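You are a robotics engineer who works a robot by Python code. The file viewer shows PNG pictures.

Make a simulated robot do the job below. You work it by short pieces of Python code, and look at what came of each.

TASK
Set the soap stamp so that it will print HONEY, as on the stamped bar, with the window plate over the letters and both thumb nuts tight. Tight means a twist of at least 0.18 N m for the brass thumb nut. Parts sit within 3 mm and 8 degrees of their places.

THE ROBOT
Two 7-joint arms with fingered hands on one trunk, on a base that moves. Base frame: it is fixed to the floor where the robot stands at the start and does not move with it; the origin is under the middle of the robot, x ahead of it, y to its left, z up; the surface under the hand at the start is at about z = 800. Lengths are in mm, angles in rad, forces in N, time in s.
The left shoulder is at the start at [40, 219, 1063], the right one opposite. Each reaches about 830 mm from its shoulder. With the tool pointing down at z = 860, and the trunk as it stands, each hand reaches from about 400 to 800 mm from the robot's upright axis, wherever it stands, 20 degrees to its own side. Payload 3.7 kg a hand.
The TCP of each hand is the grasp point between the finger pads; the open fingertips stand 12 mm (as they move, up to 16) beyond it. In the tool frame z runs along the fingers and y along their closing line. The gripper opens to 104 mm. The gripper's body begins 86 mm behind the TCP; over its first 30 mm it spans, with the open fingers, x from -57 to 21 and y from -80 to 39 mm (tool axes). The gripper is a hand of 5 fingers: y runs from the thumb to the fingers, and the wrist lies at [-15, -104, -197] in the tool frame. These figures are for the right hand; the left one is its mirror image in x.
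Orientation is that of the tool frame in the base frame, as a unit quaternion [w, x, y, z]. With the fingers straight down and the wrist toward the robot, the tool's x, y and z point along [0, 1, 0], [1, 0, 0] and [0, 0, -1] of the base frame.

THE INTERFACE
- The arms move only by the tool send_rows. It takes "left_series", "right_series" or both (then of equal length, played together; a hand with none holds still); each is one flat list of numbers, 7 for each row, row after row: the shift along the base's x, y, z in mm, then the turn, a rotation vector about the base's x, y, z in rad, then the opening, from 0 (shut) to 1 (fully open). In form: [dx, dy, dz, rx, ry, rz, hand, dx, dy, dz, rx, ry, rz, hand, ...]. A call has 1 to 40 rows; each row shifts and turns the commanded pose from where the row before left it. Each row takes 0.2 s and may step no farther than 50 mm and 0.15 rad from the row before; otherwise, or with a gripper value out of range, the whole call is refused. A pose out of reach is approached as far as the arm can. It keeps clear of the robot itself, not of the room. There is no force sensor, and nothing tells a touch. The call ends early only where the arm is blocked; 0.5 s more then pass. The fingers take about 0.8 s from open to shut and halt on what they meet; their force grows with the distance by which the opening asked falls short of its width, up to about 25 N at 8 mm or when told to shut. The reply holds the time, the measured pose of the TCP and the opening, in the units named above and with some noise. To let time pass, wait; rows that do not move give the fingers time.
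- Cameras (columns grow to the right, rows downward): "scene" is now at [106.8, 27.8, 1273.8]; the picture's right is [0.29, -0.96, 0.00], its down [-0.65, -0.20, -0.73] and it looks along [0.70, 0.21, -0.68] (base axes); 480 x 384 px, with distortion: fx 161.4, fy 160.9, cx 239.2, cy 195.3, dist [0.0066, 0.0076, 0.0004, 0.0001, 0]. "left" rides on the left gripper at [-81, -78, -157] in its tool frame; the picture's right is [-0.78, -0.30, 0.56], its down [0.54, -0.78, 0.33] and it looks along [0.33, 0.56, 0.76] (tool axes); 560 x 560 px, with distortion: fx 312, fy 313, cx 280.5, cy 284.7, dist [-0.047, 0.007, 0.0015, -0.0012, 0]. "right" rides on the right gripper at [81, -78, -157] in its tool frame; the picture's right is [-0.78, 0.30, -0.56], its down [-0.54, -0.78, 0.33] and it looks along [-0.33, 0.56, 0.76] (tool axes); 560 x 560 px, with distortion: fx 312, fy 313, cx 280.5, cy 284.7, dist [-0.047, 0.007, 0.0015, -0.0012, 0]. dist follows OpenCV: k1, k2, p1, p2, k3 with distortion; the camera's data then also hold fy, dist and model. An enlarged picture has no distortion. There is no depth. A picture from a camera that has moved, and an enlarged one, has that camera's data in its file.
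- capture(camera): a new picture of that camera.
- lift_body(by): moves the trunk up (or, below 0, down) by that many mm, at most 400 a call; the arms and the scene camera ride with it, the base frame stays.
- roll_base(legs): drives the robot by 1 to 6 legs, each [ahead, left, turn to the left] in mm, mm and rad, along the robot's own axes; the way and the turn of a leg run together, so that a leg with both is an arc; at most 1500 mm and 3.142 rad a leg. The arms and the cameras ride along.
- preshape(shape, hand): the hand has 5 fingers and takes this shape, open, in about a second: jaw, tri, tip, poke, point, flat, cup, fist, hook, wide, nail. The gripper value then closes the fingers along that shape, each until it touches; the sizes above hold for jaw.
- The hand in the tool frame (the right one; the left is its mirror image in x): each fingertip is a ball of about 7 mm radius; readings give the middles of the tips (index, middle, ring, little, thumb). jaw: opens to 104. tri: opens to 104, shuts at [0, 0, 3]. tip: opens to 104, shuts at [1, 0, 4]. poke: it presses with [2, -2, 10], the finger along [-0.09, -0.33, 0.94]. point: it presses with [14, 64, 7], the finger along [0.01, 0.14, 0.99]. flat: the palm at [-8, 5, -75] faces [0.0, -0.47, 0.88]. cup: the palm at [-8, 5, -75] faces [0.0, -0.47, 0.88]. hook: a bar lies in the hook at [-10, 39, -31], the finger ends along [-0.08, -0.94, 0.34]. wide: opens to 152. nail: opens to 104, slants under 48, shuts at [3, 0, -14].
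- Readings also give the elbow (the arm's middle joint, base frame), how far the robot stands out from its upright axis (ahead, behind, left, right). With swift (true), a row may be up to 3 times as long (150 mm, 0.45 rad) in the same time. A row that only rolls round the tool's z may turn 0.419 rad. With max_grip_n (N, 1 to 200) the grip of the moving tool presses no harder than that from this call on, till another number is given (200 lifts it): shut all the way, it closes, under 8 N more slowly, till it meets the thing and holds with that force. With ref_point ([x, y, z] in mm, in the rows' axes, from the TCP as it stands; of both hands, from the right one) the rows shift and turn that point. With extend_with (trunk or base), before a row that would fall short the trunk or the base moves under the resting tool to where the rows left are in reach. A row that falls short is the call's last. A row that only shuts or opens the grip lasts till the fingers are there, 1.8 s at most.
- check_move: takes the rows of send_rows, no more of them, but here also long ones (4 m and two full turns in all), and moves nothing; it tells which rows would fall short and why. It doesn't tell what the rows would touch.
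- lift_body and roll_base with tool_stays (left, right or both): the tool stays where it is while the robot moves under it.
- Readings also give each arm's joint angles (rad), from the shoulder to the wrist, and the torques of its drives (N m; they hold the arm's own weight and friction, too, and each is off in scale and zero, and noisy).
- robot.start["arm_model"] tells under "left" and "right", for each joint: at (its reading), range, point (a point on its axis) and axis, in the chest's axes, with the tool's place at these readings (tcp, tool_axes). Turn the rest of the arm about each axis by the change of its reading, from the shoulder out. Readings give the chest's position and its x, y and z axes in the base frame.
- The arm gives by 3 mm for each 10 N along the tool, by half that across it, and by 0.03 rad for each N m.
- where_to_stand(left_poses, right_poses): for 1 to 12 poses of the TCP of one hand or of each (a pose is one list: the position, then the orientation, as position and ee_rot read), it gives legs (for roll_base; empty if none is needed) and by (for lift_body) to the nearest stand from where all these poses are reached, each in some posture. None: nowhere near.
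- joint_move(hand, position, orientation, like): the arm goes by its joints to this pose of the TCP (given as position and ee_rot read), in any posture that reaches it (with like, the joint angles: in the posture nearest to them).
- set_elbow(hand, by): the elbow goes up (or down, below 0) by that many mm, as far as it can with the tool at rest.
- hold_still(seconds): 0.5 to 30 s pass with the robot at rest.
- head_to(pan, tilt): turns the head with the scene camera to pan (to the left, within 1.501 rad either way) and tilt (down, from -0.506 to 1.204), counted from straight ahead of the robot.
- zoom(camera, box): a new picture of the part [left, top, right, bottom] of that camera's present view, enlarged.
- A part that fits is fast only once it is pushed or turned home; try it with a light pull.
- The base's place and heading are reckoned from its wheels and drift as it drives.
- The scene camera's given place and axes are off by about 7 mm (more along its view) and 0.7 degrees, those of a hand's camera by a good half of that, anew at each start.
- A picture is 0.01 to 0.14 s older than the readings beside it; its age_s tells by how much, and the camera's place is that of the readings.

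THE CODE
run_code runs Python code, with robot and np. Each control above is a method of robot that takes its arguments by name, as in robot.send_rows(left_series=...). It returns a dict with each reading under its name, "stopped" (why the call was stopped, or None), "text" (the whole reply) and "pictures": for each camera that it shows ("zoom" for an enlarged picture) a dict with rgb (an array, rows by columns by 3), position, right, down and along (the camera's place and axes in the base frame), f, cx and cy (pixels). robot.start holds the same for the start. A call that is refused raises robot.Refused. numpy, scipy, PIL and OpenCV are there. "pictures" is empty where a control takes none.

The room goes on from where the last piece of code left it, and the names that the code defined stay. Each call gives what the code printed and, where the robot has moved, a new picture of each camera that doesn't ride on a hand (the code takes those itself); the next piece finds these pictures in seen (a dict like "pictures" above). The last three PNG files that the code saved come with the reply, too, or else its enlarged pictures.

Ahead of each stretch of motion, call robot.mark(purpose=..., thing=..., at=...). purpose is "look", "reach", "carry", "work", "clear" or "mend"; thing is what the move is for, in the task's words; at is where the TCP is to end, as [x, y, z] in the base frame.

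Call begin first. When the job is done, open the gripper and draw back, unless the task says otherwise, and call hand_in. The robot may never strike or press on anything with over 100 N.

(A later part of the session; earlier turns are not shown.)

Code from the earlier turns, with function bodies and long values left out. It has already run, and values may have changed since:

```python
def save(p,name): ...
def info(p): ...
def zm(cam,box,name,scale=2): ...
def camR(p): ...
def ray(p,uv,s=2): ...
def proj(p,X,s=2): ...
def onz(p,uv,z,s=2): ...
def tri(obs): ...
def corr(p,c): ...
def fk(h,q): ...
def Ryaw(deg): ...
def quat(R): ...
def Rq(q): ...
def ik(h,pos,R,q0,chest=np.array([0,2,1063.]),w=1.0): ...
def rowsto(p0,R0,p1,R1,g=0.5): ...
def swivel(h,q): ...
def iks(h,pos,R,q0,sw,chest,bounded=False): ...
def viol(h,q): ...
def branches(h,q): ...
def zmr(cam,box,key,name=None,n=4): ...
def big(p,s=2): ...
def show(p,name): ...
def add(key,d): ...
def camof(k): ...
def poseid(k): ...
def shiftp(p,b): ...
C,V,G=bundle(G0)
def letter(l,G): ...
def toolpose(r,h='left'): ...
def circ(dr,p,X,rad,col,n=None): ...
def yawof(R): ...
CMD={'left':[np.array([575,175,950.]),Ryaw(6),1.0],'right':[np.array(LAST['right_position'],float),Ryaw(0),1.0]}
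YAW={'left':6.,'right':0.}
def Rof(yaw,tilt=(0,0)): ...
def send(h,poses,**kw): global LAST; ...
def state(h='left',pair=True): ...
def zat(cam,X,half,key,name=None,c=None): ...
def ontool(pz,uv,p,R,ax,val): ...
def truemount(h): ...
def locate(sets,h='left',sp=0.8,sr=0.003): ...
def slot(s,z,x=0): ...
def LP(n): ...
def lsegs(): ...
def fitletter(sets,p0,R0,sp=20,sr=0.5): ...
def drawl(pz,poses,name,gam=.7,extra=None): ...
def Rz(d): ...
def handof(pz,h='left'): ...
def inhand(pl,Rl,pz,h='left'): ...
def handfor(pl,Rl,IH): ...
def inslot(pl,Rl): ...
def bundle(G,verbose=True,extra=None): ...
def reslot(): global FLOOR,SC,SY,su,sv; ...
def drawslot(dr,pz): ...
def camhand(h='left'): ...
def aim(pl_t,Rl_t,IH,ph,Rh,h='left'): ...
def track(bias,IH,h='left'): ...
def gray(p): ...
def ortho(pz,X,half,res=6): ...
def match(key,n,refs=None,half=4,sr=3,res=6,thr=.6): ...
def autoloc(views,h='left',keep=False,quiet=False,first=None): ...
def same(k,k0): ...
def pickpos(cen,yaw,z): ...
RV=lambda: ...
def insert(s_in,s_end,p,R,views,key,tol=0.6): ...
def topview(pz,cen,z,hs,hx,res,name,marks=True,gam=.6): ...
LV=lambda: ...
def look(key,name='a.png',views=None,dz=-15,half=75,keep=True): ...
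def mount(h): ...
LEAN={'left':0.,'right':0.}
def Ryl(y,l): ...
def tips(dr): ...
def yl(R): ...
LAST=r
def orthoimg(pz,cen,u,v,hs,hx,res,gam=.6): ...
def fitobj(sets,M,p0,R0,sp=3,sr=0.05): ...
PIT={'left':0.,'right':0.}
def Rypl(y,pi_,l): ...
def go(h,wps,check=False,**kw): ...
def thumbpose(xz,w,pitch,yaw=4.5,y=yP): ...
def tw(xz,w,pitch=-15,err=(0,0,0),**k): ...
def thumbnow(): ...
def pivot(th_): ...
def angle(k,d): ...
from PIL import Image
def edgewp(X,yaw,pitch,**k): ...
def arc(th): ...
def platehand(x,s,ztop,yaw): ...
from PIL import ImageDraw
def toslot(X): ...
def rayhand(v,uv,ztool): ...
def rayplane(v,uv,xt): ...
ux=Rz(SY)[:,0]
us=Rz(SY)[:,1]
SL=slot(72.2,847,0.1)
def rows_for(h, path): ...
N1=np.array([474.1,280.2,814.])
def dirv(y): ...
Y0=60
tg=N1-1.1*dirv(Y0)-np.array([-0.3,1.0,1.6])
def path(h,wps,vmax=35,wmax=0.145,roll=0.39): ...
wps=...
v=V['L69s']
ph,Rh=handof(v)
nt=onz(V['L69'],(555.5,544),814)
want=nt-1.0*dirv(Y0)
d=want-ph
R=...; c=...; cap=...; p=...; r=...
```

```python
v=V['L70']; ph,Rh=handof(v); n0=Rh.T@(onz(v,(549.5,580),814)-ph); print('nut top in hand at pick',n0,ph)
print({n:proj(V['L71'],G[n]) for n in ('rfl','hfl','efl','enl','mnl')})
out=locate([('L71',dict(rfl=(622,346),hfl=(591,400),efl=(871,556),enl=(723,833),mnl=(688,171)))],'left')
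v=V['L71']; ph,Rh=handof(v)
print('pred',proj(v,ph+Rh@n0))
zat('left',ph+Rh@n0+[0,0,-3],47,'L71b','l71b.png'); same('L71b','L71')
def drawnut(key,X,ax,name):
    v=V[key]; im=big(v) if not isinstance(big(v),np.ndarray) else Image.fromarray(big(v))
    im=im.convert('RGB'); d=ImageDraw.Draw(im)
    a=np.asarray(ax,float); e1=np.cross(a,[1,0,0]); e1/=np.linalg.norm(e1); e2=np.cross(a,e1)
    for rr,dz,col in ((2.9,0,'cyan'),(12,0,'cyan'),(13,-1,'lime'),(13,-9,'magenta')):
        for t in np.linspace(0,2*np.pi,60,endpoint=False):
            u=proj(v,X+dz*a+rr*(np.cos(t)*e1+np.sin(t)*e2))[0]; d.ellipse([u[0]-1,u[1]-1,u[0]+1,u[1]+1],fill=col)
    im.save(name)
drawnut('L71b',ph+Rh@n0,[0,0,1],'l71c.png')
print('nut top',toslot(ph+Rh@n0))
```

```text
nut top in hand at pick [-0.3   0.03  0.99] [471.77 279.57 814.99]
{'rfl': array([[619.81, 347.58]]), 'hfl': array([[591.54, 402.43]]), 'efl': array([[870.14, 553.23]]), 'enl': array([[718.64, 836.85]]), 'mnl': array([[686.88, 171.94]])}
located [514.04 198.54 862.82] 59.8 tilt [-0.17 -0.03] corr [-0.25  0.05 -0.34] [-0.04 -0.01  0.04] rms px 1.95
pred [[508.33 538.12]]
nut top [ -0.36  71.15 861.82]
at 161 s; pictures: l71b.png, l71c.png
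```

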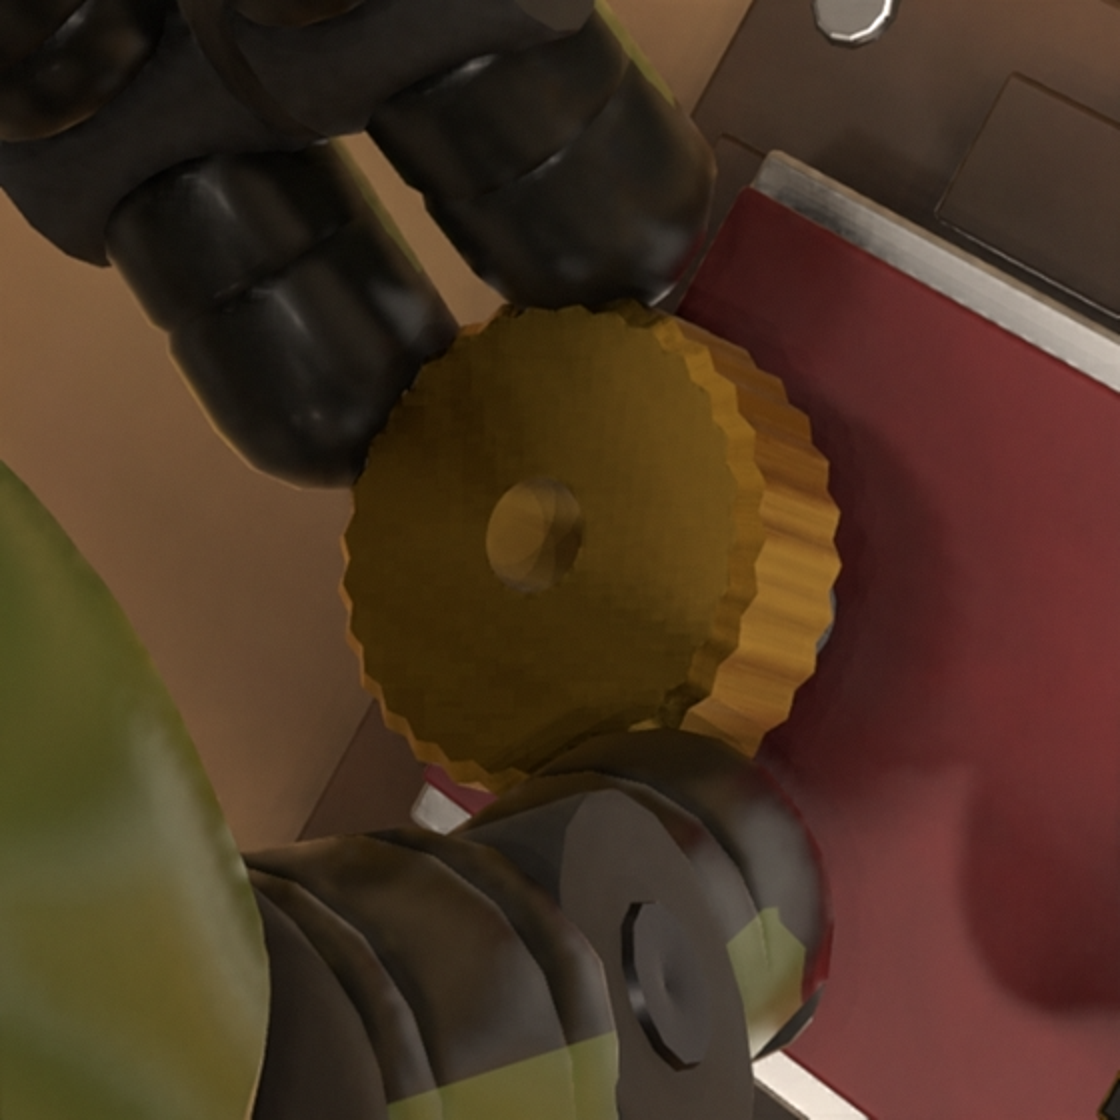

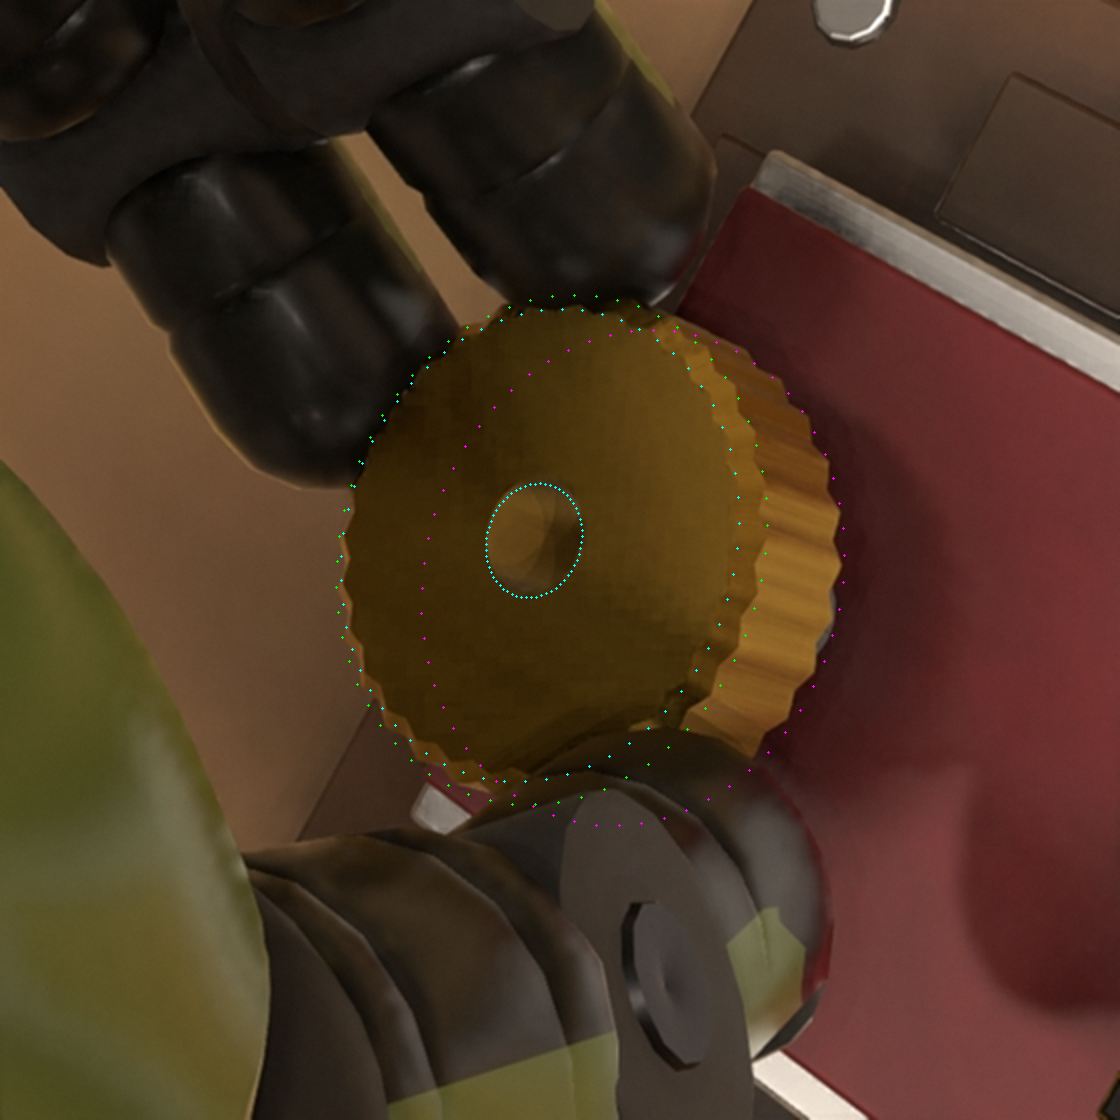

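```python
c=CMD['left'][0].copy()
d=0.3*ux+1.2*us
r=go('left',[dict(p=c+d+np.array([0,0,-0.8]),n=1),dict(n=1),dict(p=c+d+np.array([0,0,-7.5]),n=3),dict(n=1)])
print(r['left_gripper_width'],r['left_fingertips'],r['left_joint torques'])
p,R,cap=state('left')
zat('left',SL+[0,0,0],130,'L72','l72.png')
zat('left',p+[0,0,-3],47,'L72b','l72b.png')
```

```text
20.9 [[-9.2, 16.0, 3.8], [8.7, 16.1, 3.4], [25.4, -6.2, -61.2], [36.2, -6.9, -67.2], [-1.3, -19.5, 3.2]] [13.9, 0.96, 5.44, 0.75, -0.44, -0.54, 0.05]
left t 162.1 cmd [514.45 197.85 855.41] 60.0 | cam-derived [514.31 199.95 857.6 ] 59.72 tilt [-0.01 -0.11] | read [514.8, 200.0, 856.7] w 20.9 tips [-9.2, 16.0, 3.8] [-1.3, -19.5, 3.2]
at 162 s; pictures: scene, l72.png, l72b.png
```

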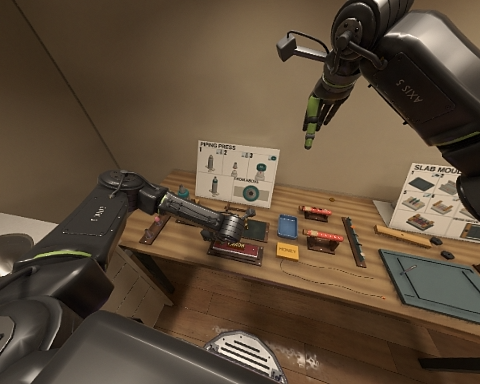

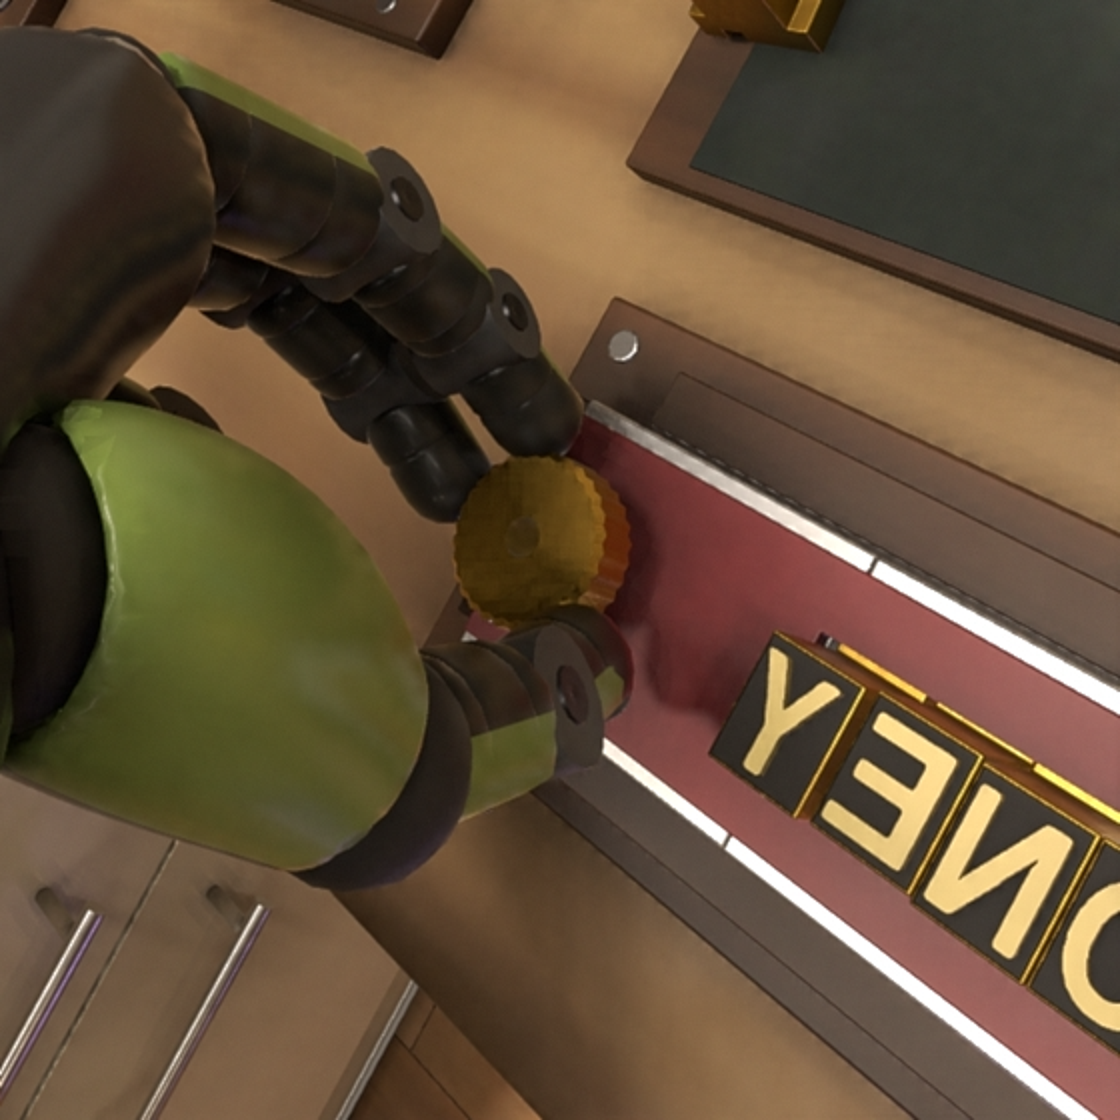

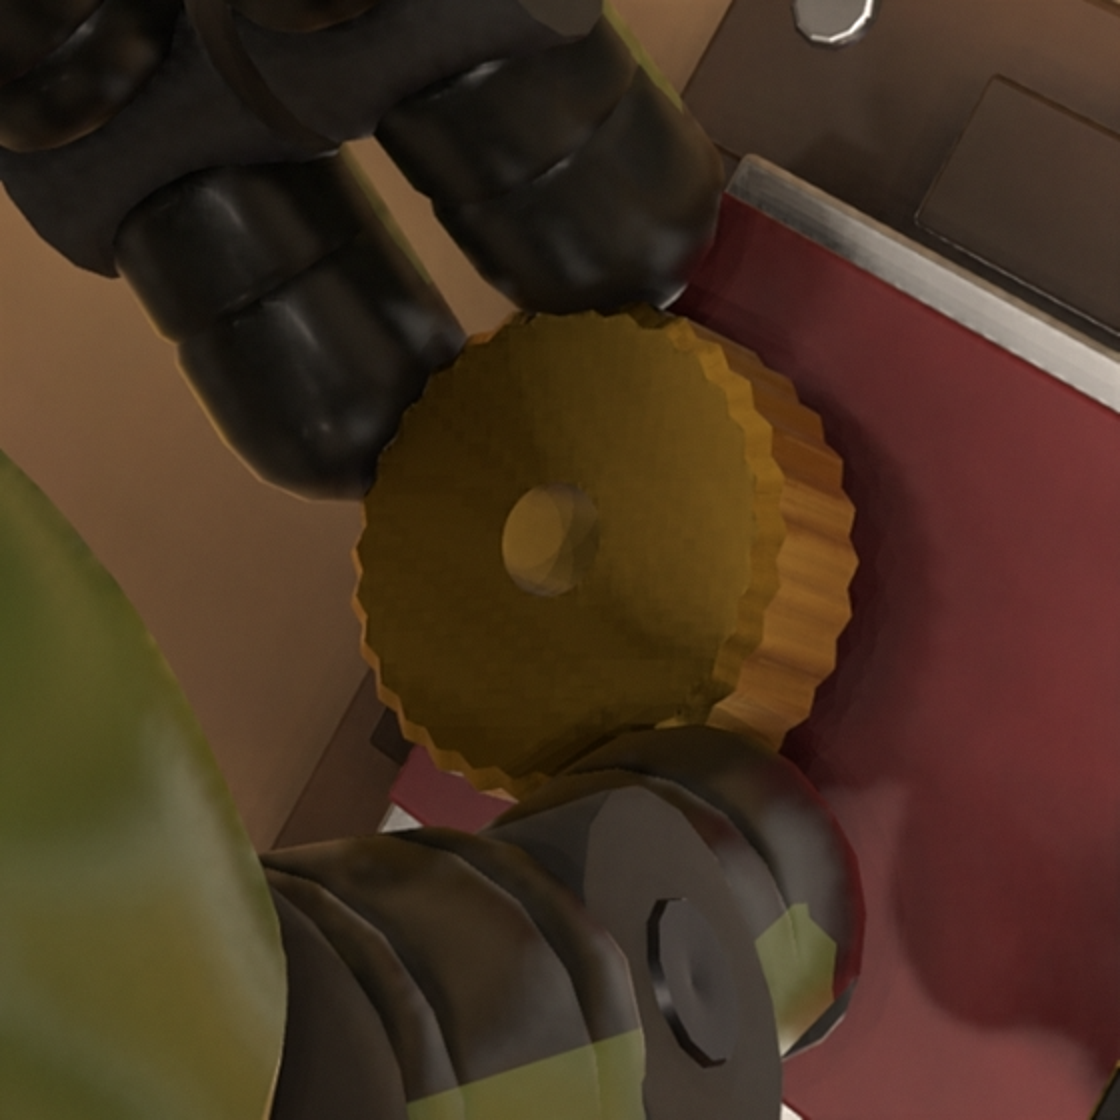

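```python
out=locate([('L72',dict(rfl=(622.5,346),hfl=(589,400),efl=(877,560),enl=(723,848),mnl=(689,169)))],'left')
same('L72b','L72')
v=V['L72b']; ph,Rh=handof(v)
def rayt(v,uv,zt):
    ph,Rh=handof(v); o=Rh.T@(v['position']-ph); X=Rh.T@(onz(v,uv,800)-ph); d=X-o
    return o+d*(zt-o[2])/d[2]
print('before',rayt(V['L71b'],(534,535),1.0),'now',rayt(v,(550.5,539),1.0),rayt(v,(550.5,539),0))
print('nut top',toslot(ph+Rh@rayt(v,(550.5,539),1.0)),toslot(ph+Rh@rayt(v,(550.5,539),0.0)))
drawnut('L72b',ph+Rh@rayt(v,(550.5,539),0.7),[0,0,1],'l72c.png')
```

```text
located [514.76 200.25 857.3 ] 59.67 tilt [ 0.   -0.15] corr [ 0.05 -0.35  0.41] [0.02 0.05 0.03] rms px 1.86
before [-0.42  0.29  1.  ] now [-0.89  0.17  1.  ] [-1.39 -0.31  0.  ]
nut top [  1.04  72.59 856.3 ] [  1.18  71.92 857.3 ]
at 162 s; pictures: l72c.png
```

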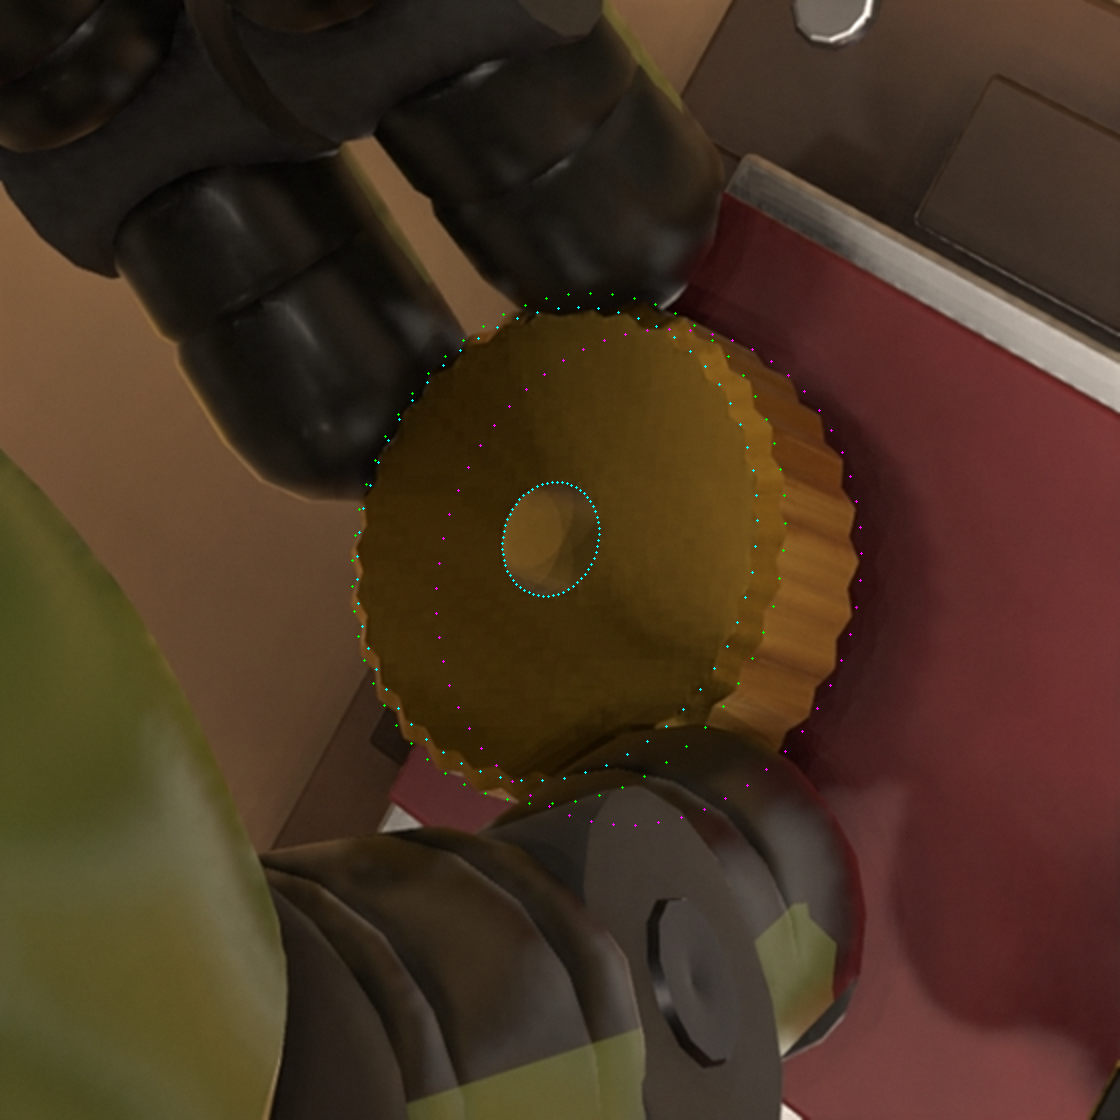

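```python
c=CMD['left'][0].copy()
robot.mark(purpose='work',thing='brass thumb nut on the left stud',at=[514.7,199.5,848.0])
r=go('left',[dict(p=c-0.4*ux+np.array([0,0,-3.2]),n=2),dict(n=1)])
print(r['left_gripper_width'],r['left_fingertips'],r['left_joint torques'])
p,R,cap=state('left')
zat('left',SL+[0,0,0],130,'L73','l73.png')
zat('left',p+[0,0,-3],47,'L73b','l73b.png')
```

```text
21.0 [[-9.2, 16.0, 3.8], [8.7, 16.1, 3.4], [25.4, -6.2, -61.2], [36.2, -6.9, -67.2], [-0.3, -18.5, 2.9]] [13.05, 0.06, 5.15, 0.87, -0.44, -0.52, 0.11]
left t 162.8 cmd [514.05 197.83 852.21] 60.0 | cam-derived [513.81 202.21 853.56] 59.74 tilt [ 0.04 -0.01] | read [513.5, 200.6, 853.4] w 21.0 tips [-9.2, 16.0, 3.8] [-0.3, -18.5, 2.9]
at 163 s; pictures: scene, l73.png, l73b.png
```

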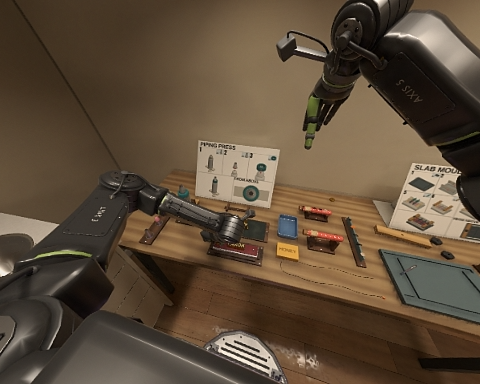

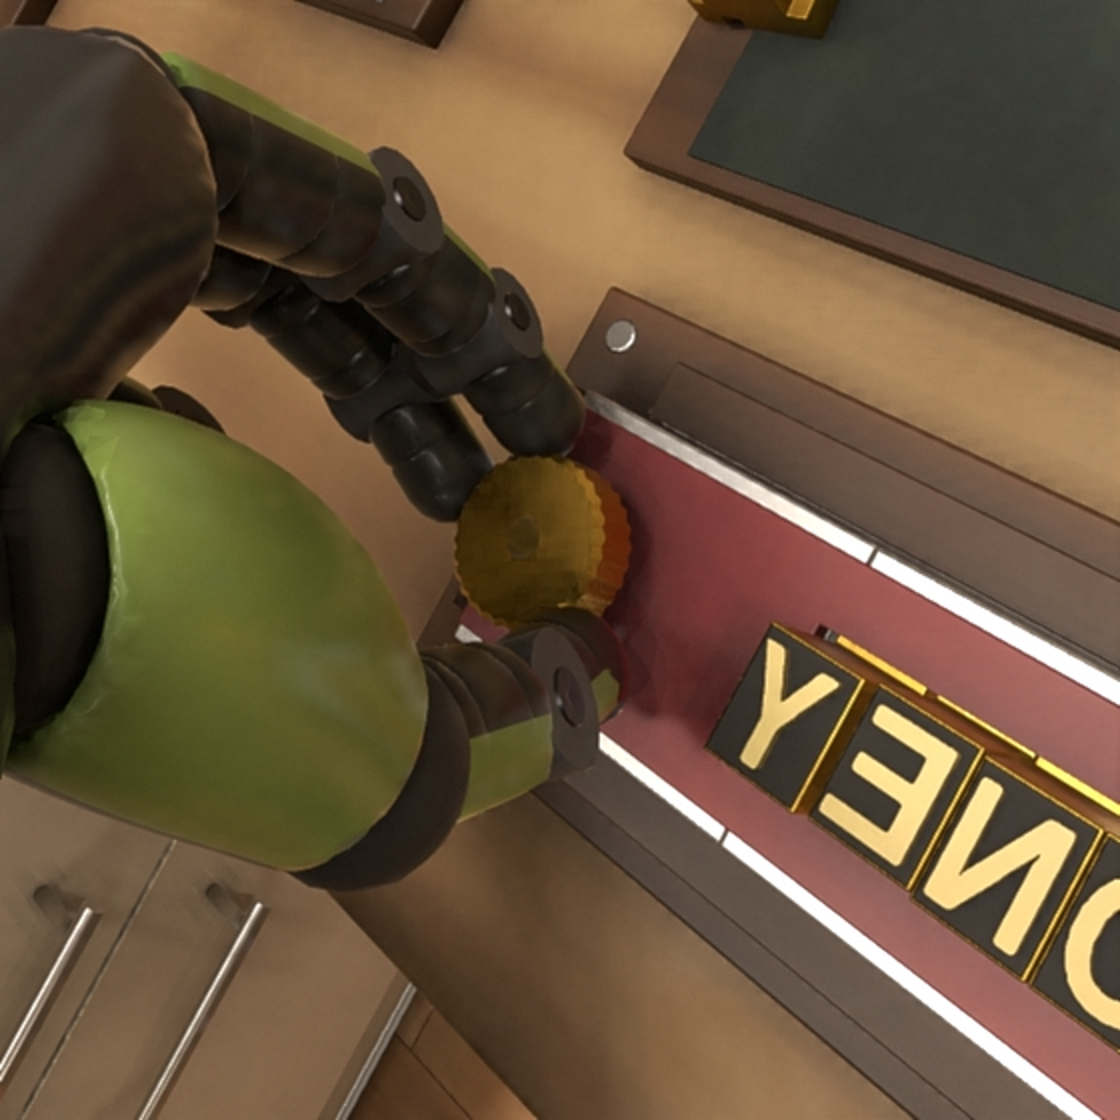

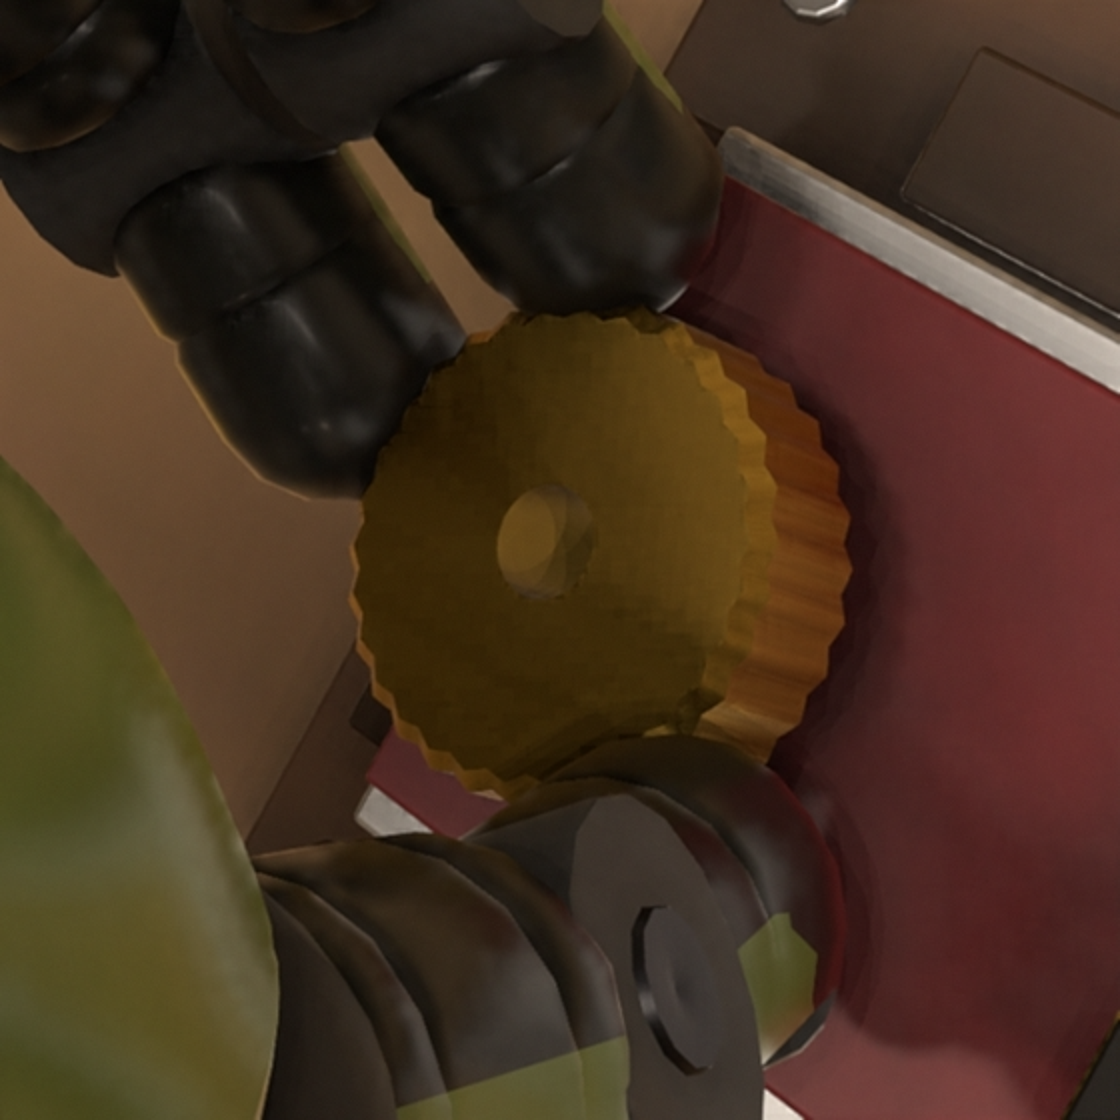

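```python
out=locate([('L73',dict(rfl=(620.5,336),hfl=(586,391),efl=(877,549),enl=(720,844),mnl=(690,156)))],'left')
same('L73b','L73')
v=V['L73b']; ph,Rh=handof(v)
print('now',rayt(v,(546.5,542),1.0),rayt(v,(546.5,542),0))
print('nut top',toslot(ph+Rh@rayt(v,(546.5,542),1.0)),toslot(ph+Rh@rayt(v,(546.5,542),0.0)))
zat('scene',SL+[0,0,-5],16,'S73','s73.png')
zat('right',SL+[0,0,-5],47,'R73','r73.png')
```

```text
located [513.66 200.97 853.26] 59.81 tilt [ 0.02 -0.12] corr [ 0.65  0.36 -0.51] [-0.11  0.07 -0.03] rms px 1.27
now [-0.62  0.14  1.  ] [-1.12 -0.34 -0.  ]
nut top [ -0.25  73.52 852.26] [ -0.11  72.85 853.26]
at 163 s; pictures: s73.png, r73.png
```

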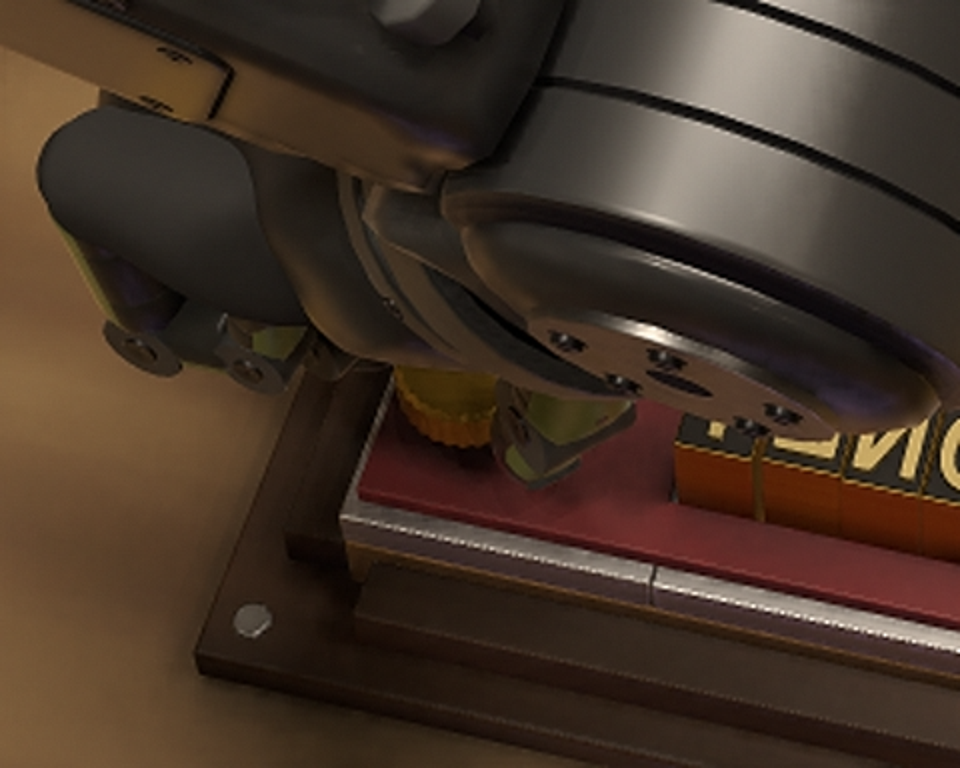

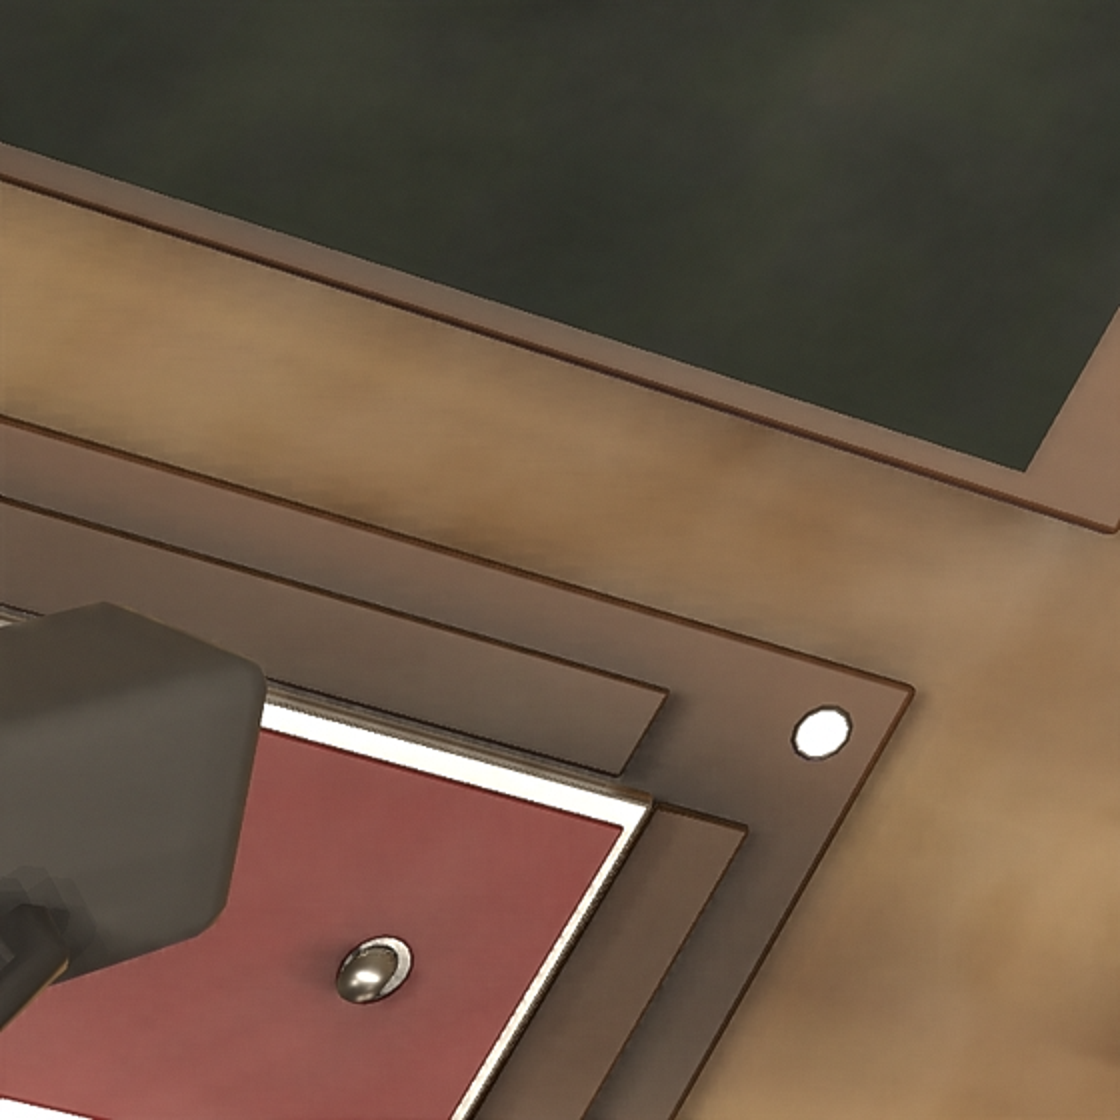

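```python
c=CMD['left'][0].copy()
r=go('left',[dict(p=c-0.9*us+0.2*ux+np.array([0,0,-3.0]),n=2),dict(n=1)])
print(r['left_gripper_width'],r['left_fingertips'],r['left_joint torques'])
p,R,cap=state('left')
zat('left',SL+[0,0,0],130,'L74','l74.png')
zat('left',p+[0,0,-3],47,'L74b','l74b.png')
```

```text
21.1 [[-9.2, 16.0, 3.8], [8.7, 16.1, 3.4], [25.4, -6.2, -61.2], [36.2, -6.9, -67.2], [-0.3, -18.5, 2.9]] [12.68, 0.49, 5.03, 0.99, -0.25, -0.43, 0.0]
left t 163.5 cmd [514.31 196.94 849.21] 60.0 | cam-derived [513.31 198.97 851.28] 59.84 tilt [ 0.07 -0.15] | read [514.5, 199.3, 851.0] w 21.1 tips [-9.2, 16.0, 3.8] [-0.3, -18.5, 2.9]
at 164 s; pictures: scene, l74.png, l74b.png
```

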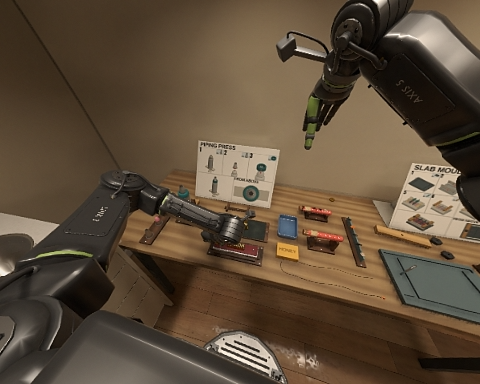

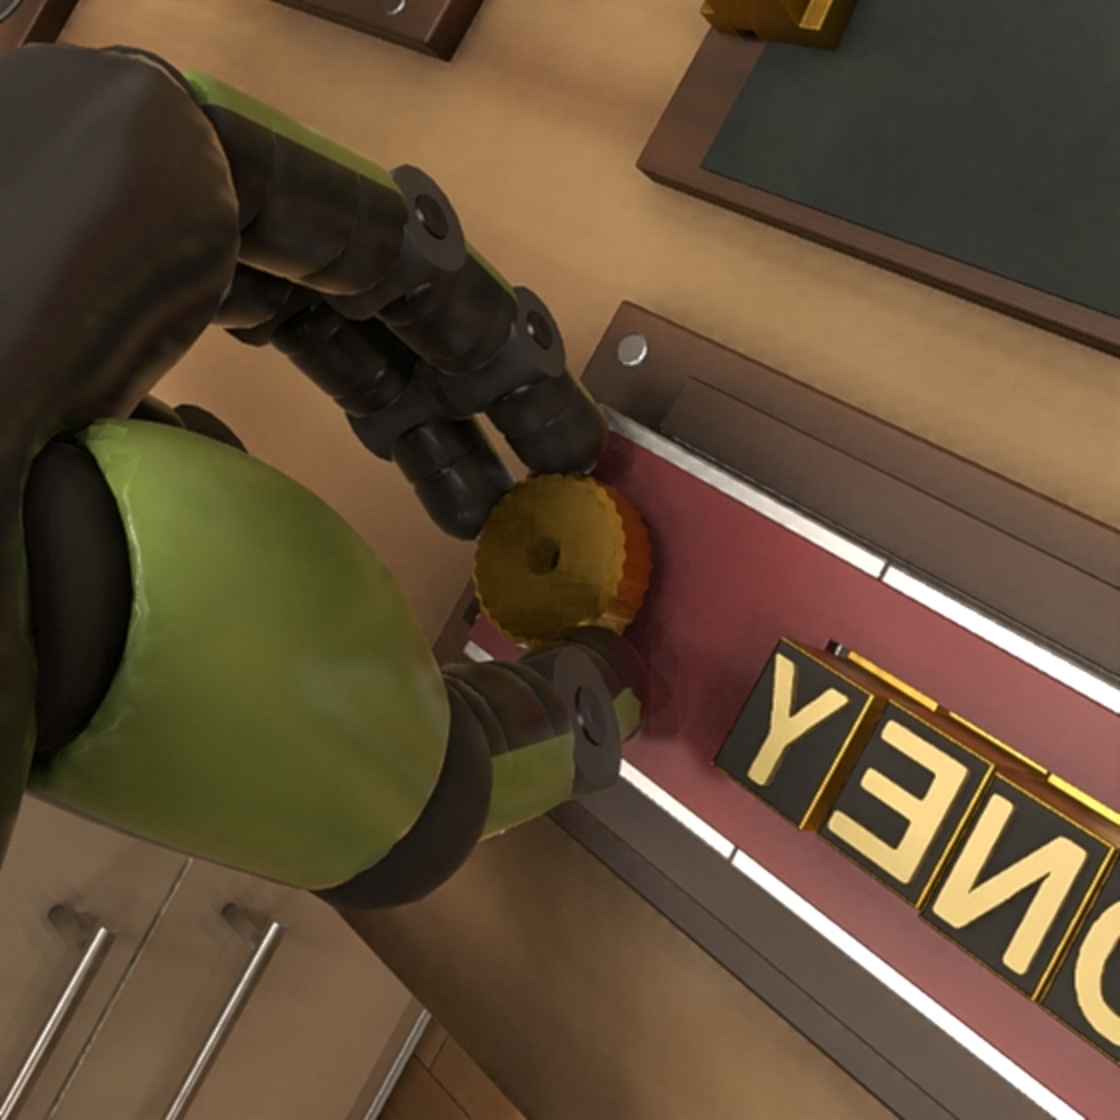

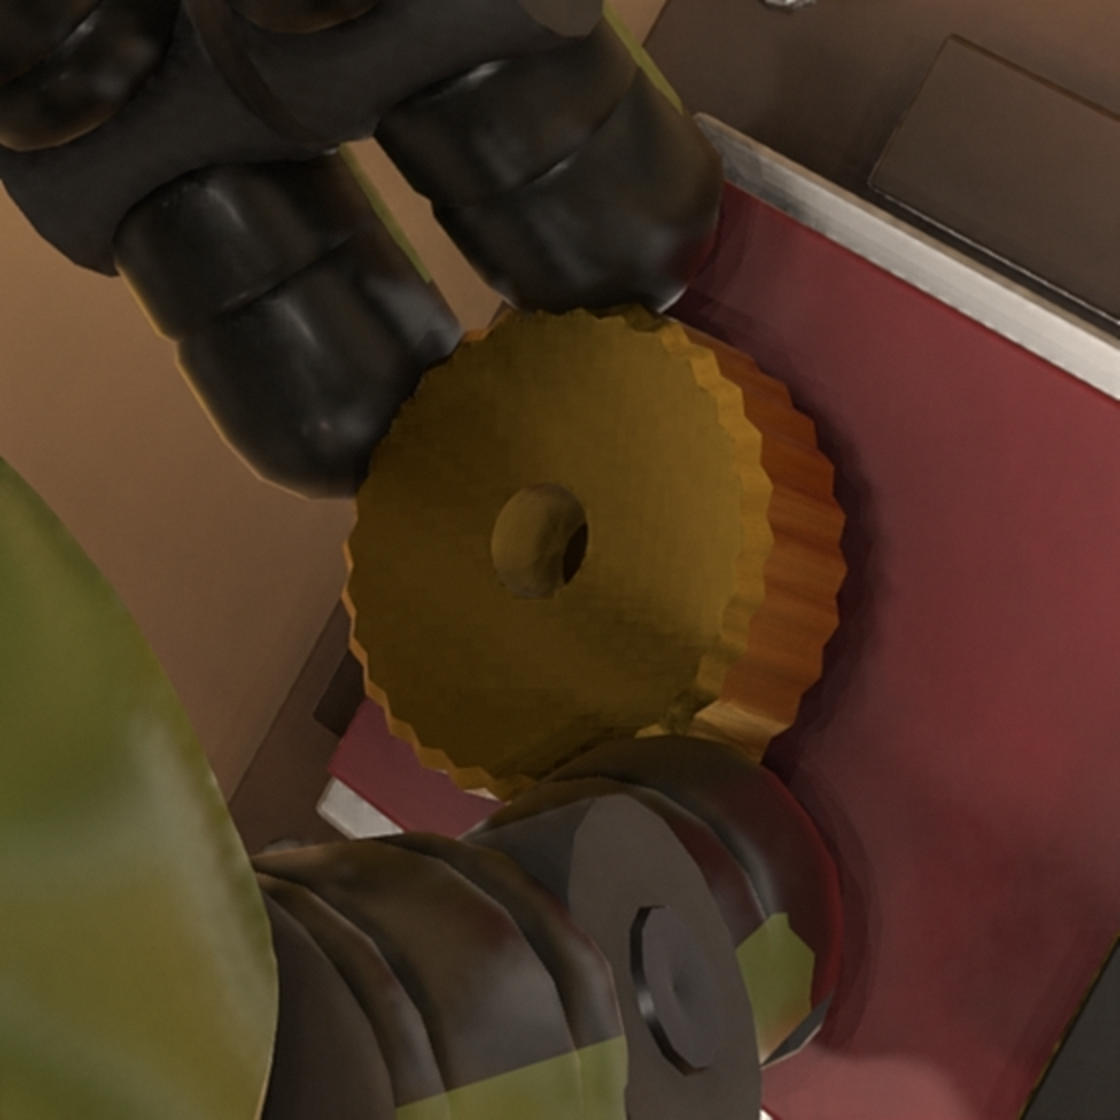

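```python
out=locate([('L74',dict(rfl=(632.5,350),efl=(887,564),enl=(730,861),mnl=(701,166),hnl=(463,650)))],'left')
same('L74b','L74')
v=V['L74b']; ph,Rh=handof(v)
print('now',rayt(v,(540,541),0.6),'nut top',toslot(ph+Rh@rayt(v,(540,541),0.6)))
def stroke(h,y1,dz=0,d=(0,0,0),step=20,ease=8):
    y0=YAW[h]; s=np.sign(y1-y0); c=CMD[h][0].copy(); D=np.array(d,float)+[0,0,dz]
    n=int(np.ceil((abs(y1-y0)-2*ease)/step))
    return [dict(p=c+D*0.5,yaw=y0+s*ease,n=1),dict(yaw=y1-s*ease,n=n),dict(p=c+D,yaw=y1,n=1)]
t0=LAST['t']
r=go('left',stroke('left',-40,dz=-0.4,step=14)+[dict(n=1)])
print(r['left_gripper_width'],r['left_fingertips'],r['left_joint torques'],r['left_joint angles'],r['left_elbow'],r['t']-t0)
p,R,cap=state('left')
zat('left',SL+[0,0,0],150,'L75','l75.png')
zat('left',p+[0,0,-3],47,'L75b','l75b.png')
```

```text
located [513.95 200.07 850.84] 59.83 tilt [ 0.05 -0.15] corr [-0.08 -0.87  1.04] [-0.01 -0.01  0.02] rms px 1.42
now [-0.49  0.18  0.6 ] nut top [ -0.11  72.71 850.24]
19.0 [[-7.9, 17.9, 3.6], [8.9, 17.1, 4.1], [25.3, -5.2, -63.6], [36.9, -5.4, -69.3], [-0.4, -17.3, 3.5]] [9.7, -0.8, 4.99, 1.15, -0.07, 0.55, 0.1] [1.616, 1.063, -2.218, 2.075, 0.744, -0.478, 0.789] [309.8, 487.6, 1203.9] 2.3000000000000114
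left t 165.8 cmd [514.31 196.94 848.81] -40.0 | cam-derived [515.03 199.43 849.92] -39.97 tilt [ 0.02 -0.11] | read [514.6, 199.6, 851.1] w 19.0 tips [-7.9, 17.9, 3.6] [-0.4, -17.3, 3.5]
at 166 s; pictures: scene, l75.png, l75b.png
```

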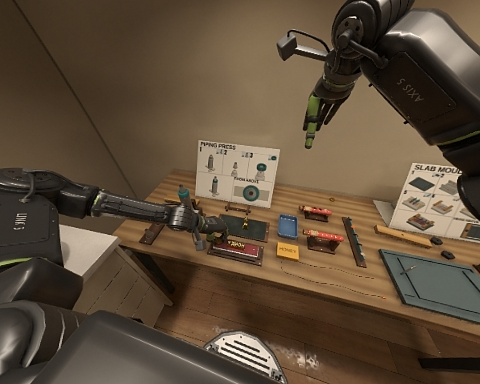

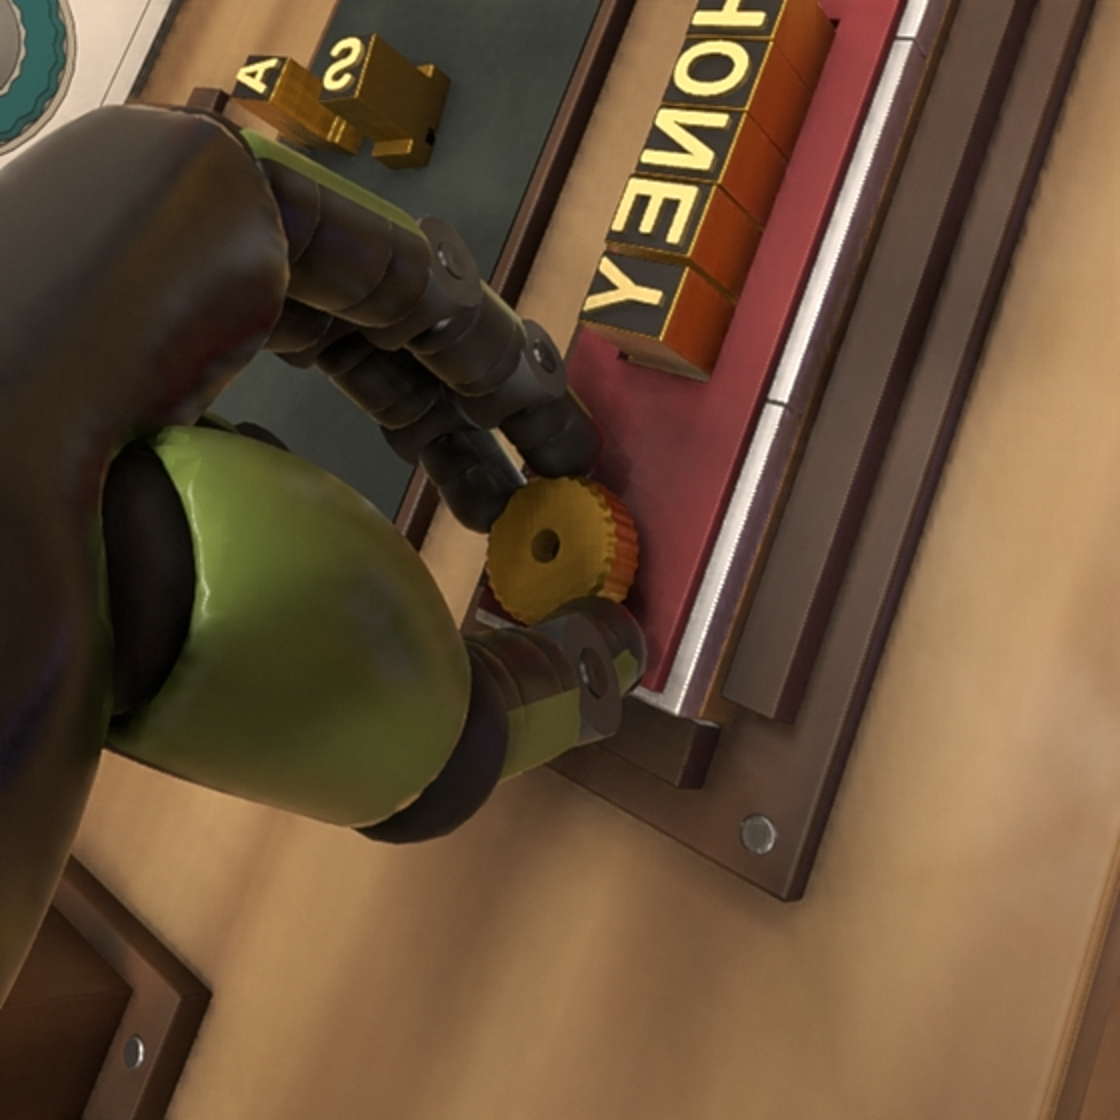

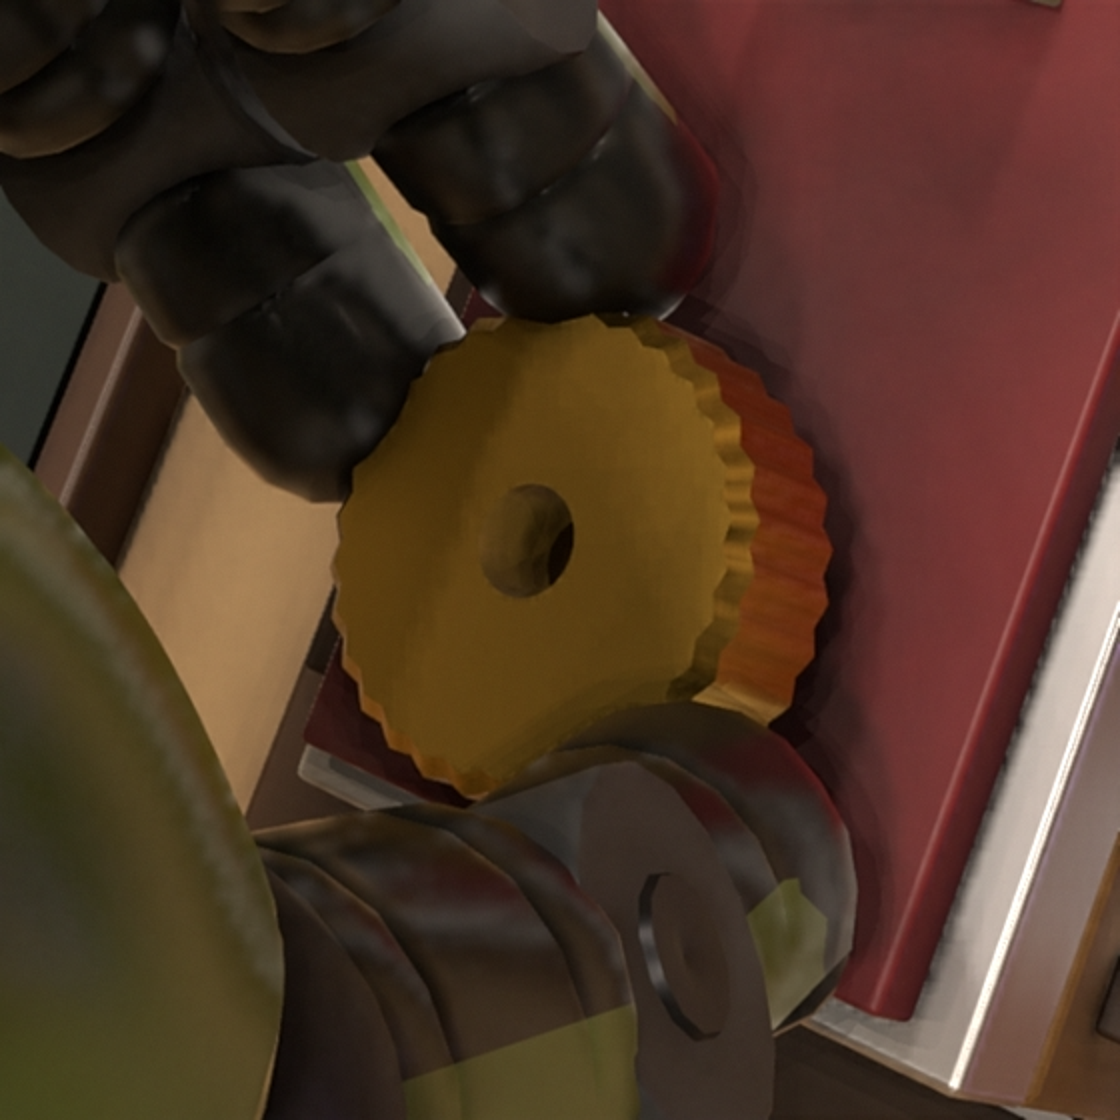

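```python
t0=LAST['t']
r=go('left',stroke('left',-160,dz=-1.0,step=18)+[dict(n=1)])
print(r['left_gripper_width'],r['left_fingertips'],r['left_joint torques'],r['left_joint angles'],r['left_elbow'],r['t']-t0)
p,R,cap=state('left')
zat('left',SL+[0,0,0],150,'L76','l76.png')
zat('left',p+[0,0,-3],47,'L76b','l76b.png')
zat('scene',SL+[0,0,-5],16,'S76','s76.png')
```

```text
20.2 [[-8.9, 15.5, 3.4], [8.9, 15.3, 3.1], [25.3, -5.2, -63.6], [36.9, -5.4, -69.3], [0.5, -18.9, 2.8]] [14.21, -0.93, 5.26, 0.39, 1.05, -0.68, 0.11] [1.501, 0.607, -1.988, 1.358, 2.189, -1.463, -2.213] [411.4, 382.9, 1178.5] 2.799999999999983
left t 168.6 cmd [514.31 196.94 847.81] -160.0 | cam-derived [513.49 197.29 849.35] -160.22 tilt [-0.25 -0.58] | read [514.2, 198.7, 849.0] w 20.2 tips [-8.9, 15.5, 3.4] [0.5, -18.9, 2.8]
at 169 s; pictures: scene, l76.png, l76b.png, s76.png
```

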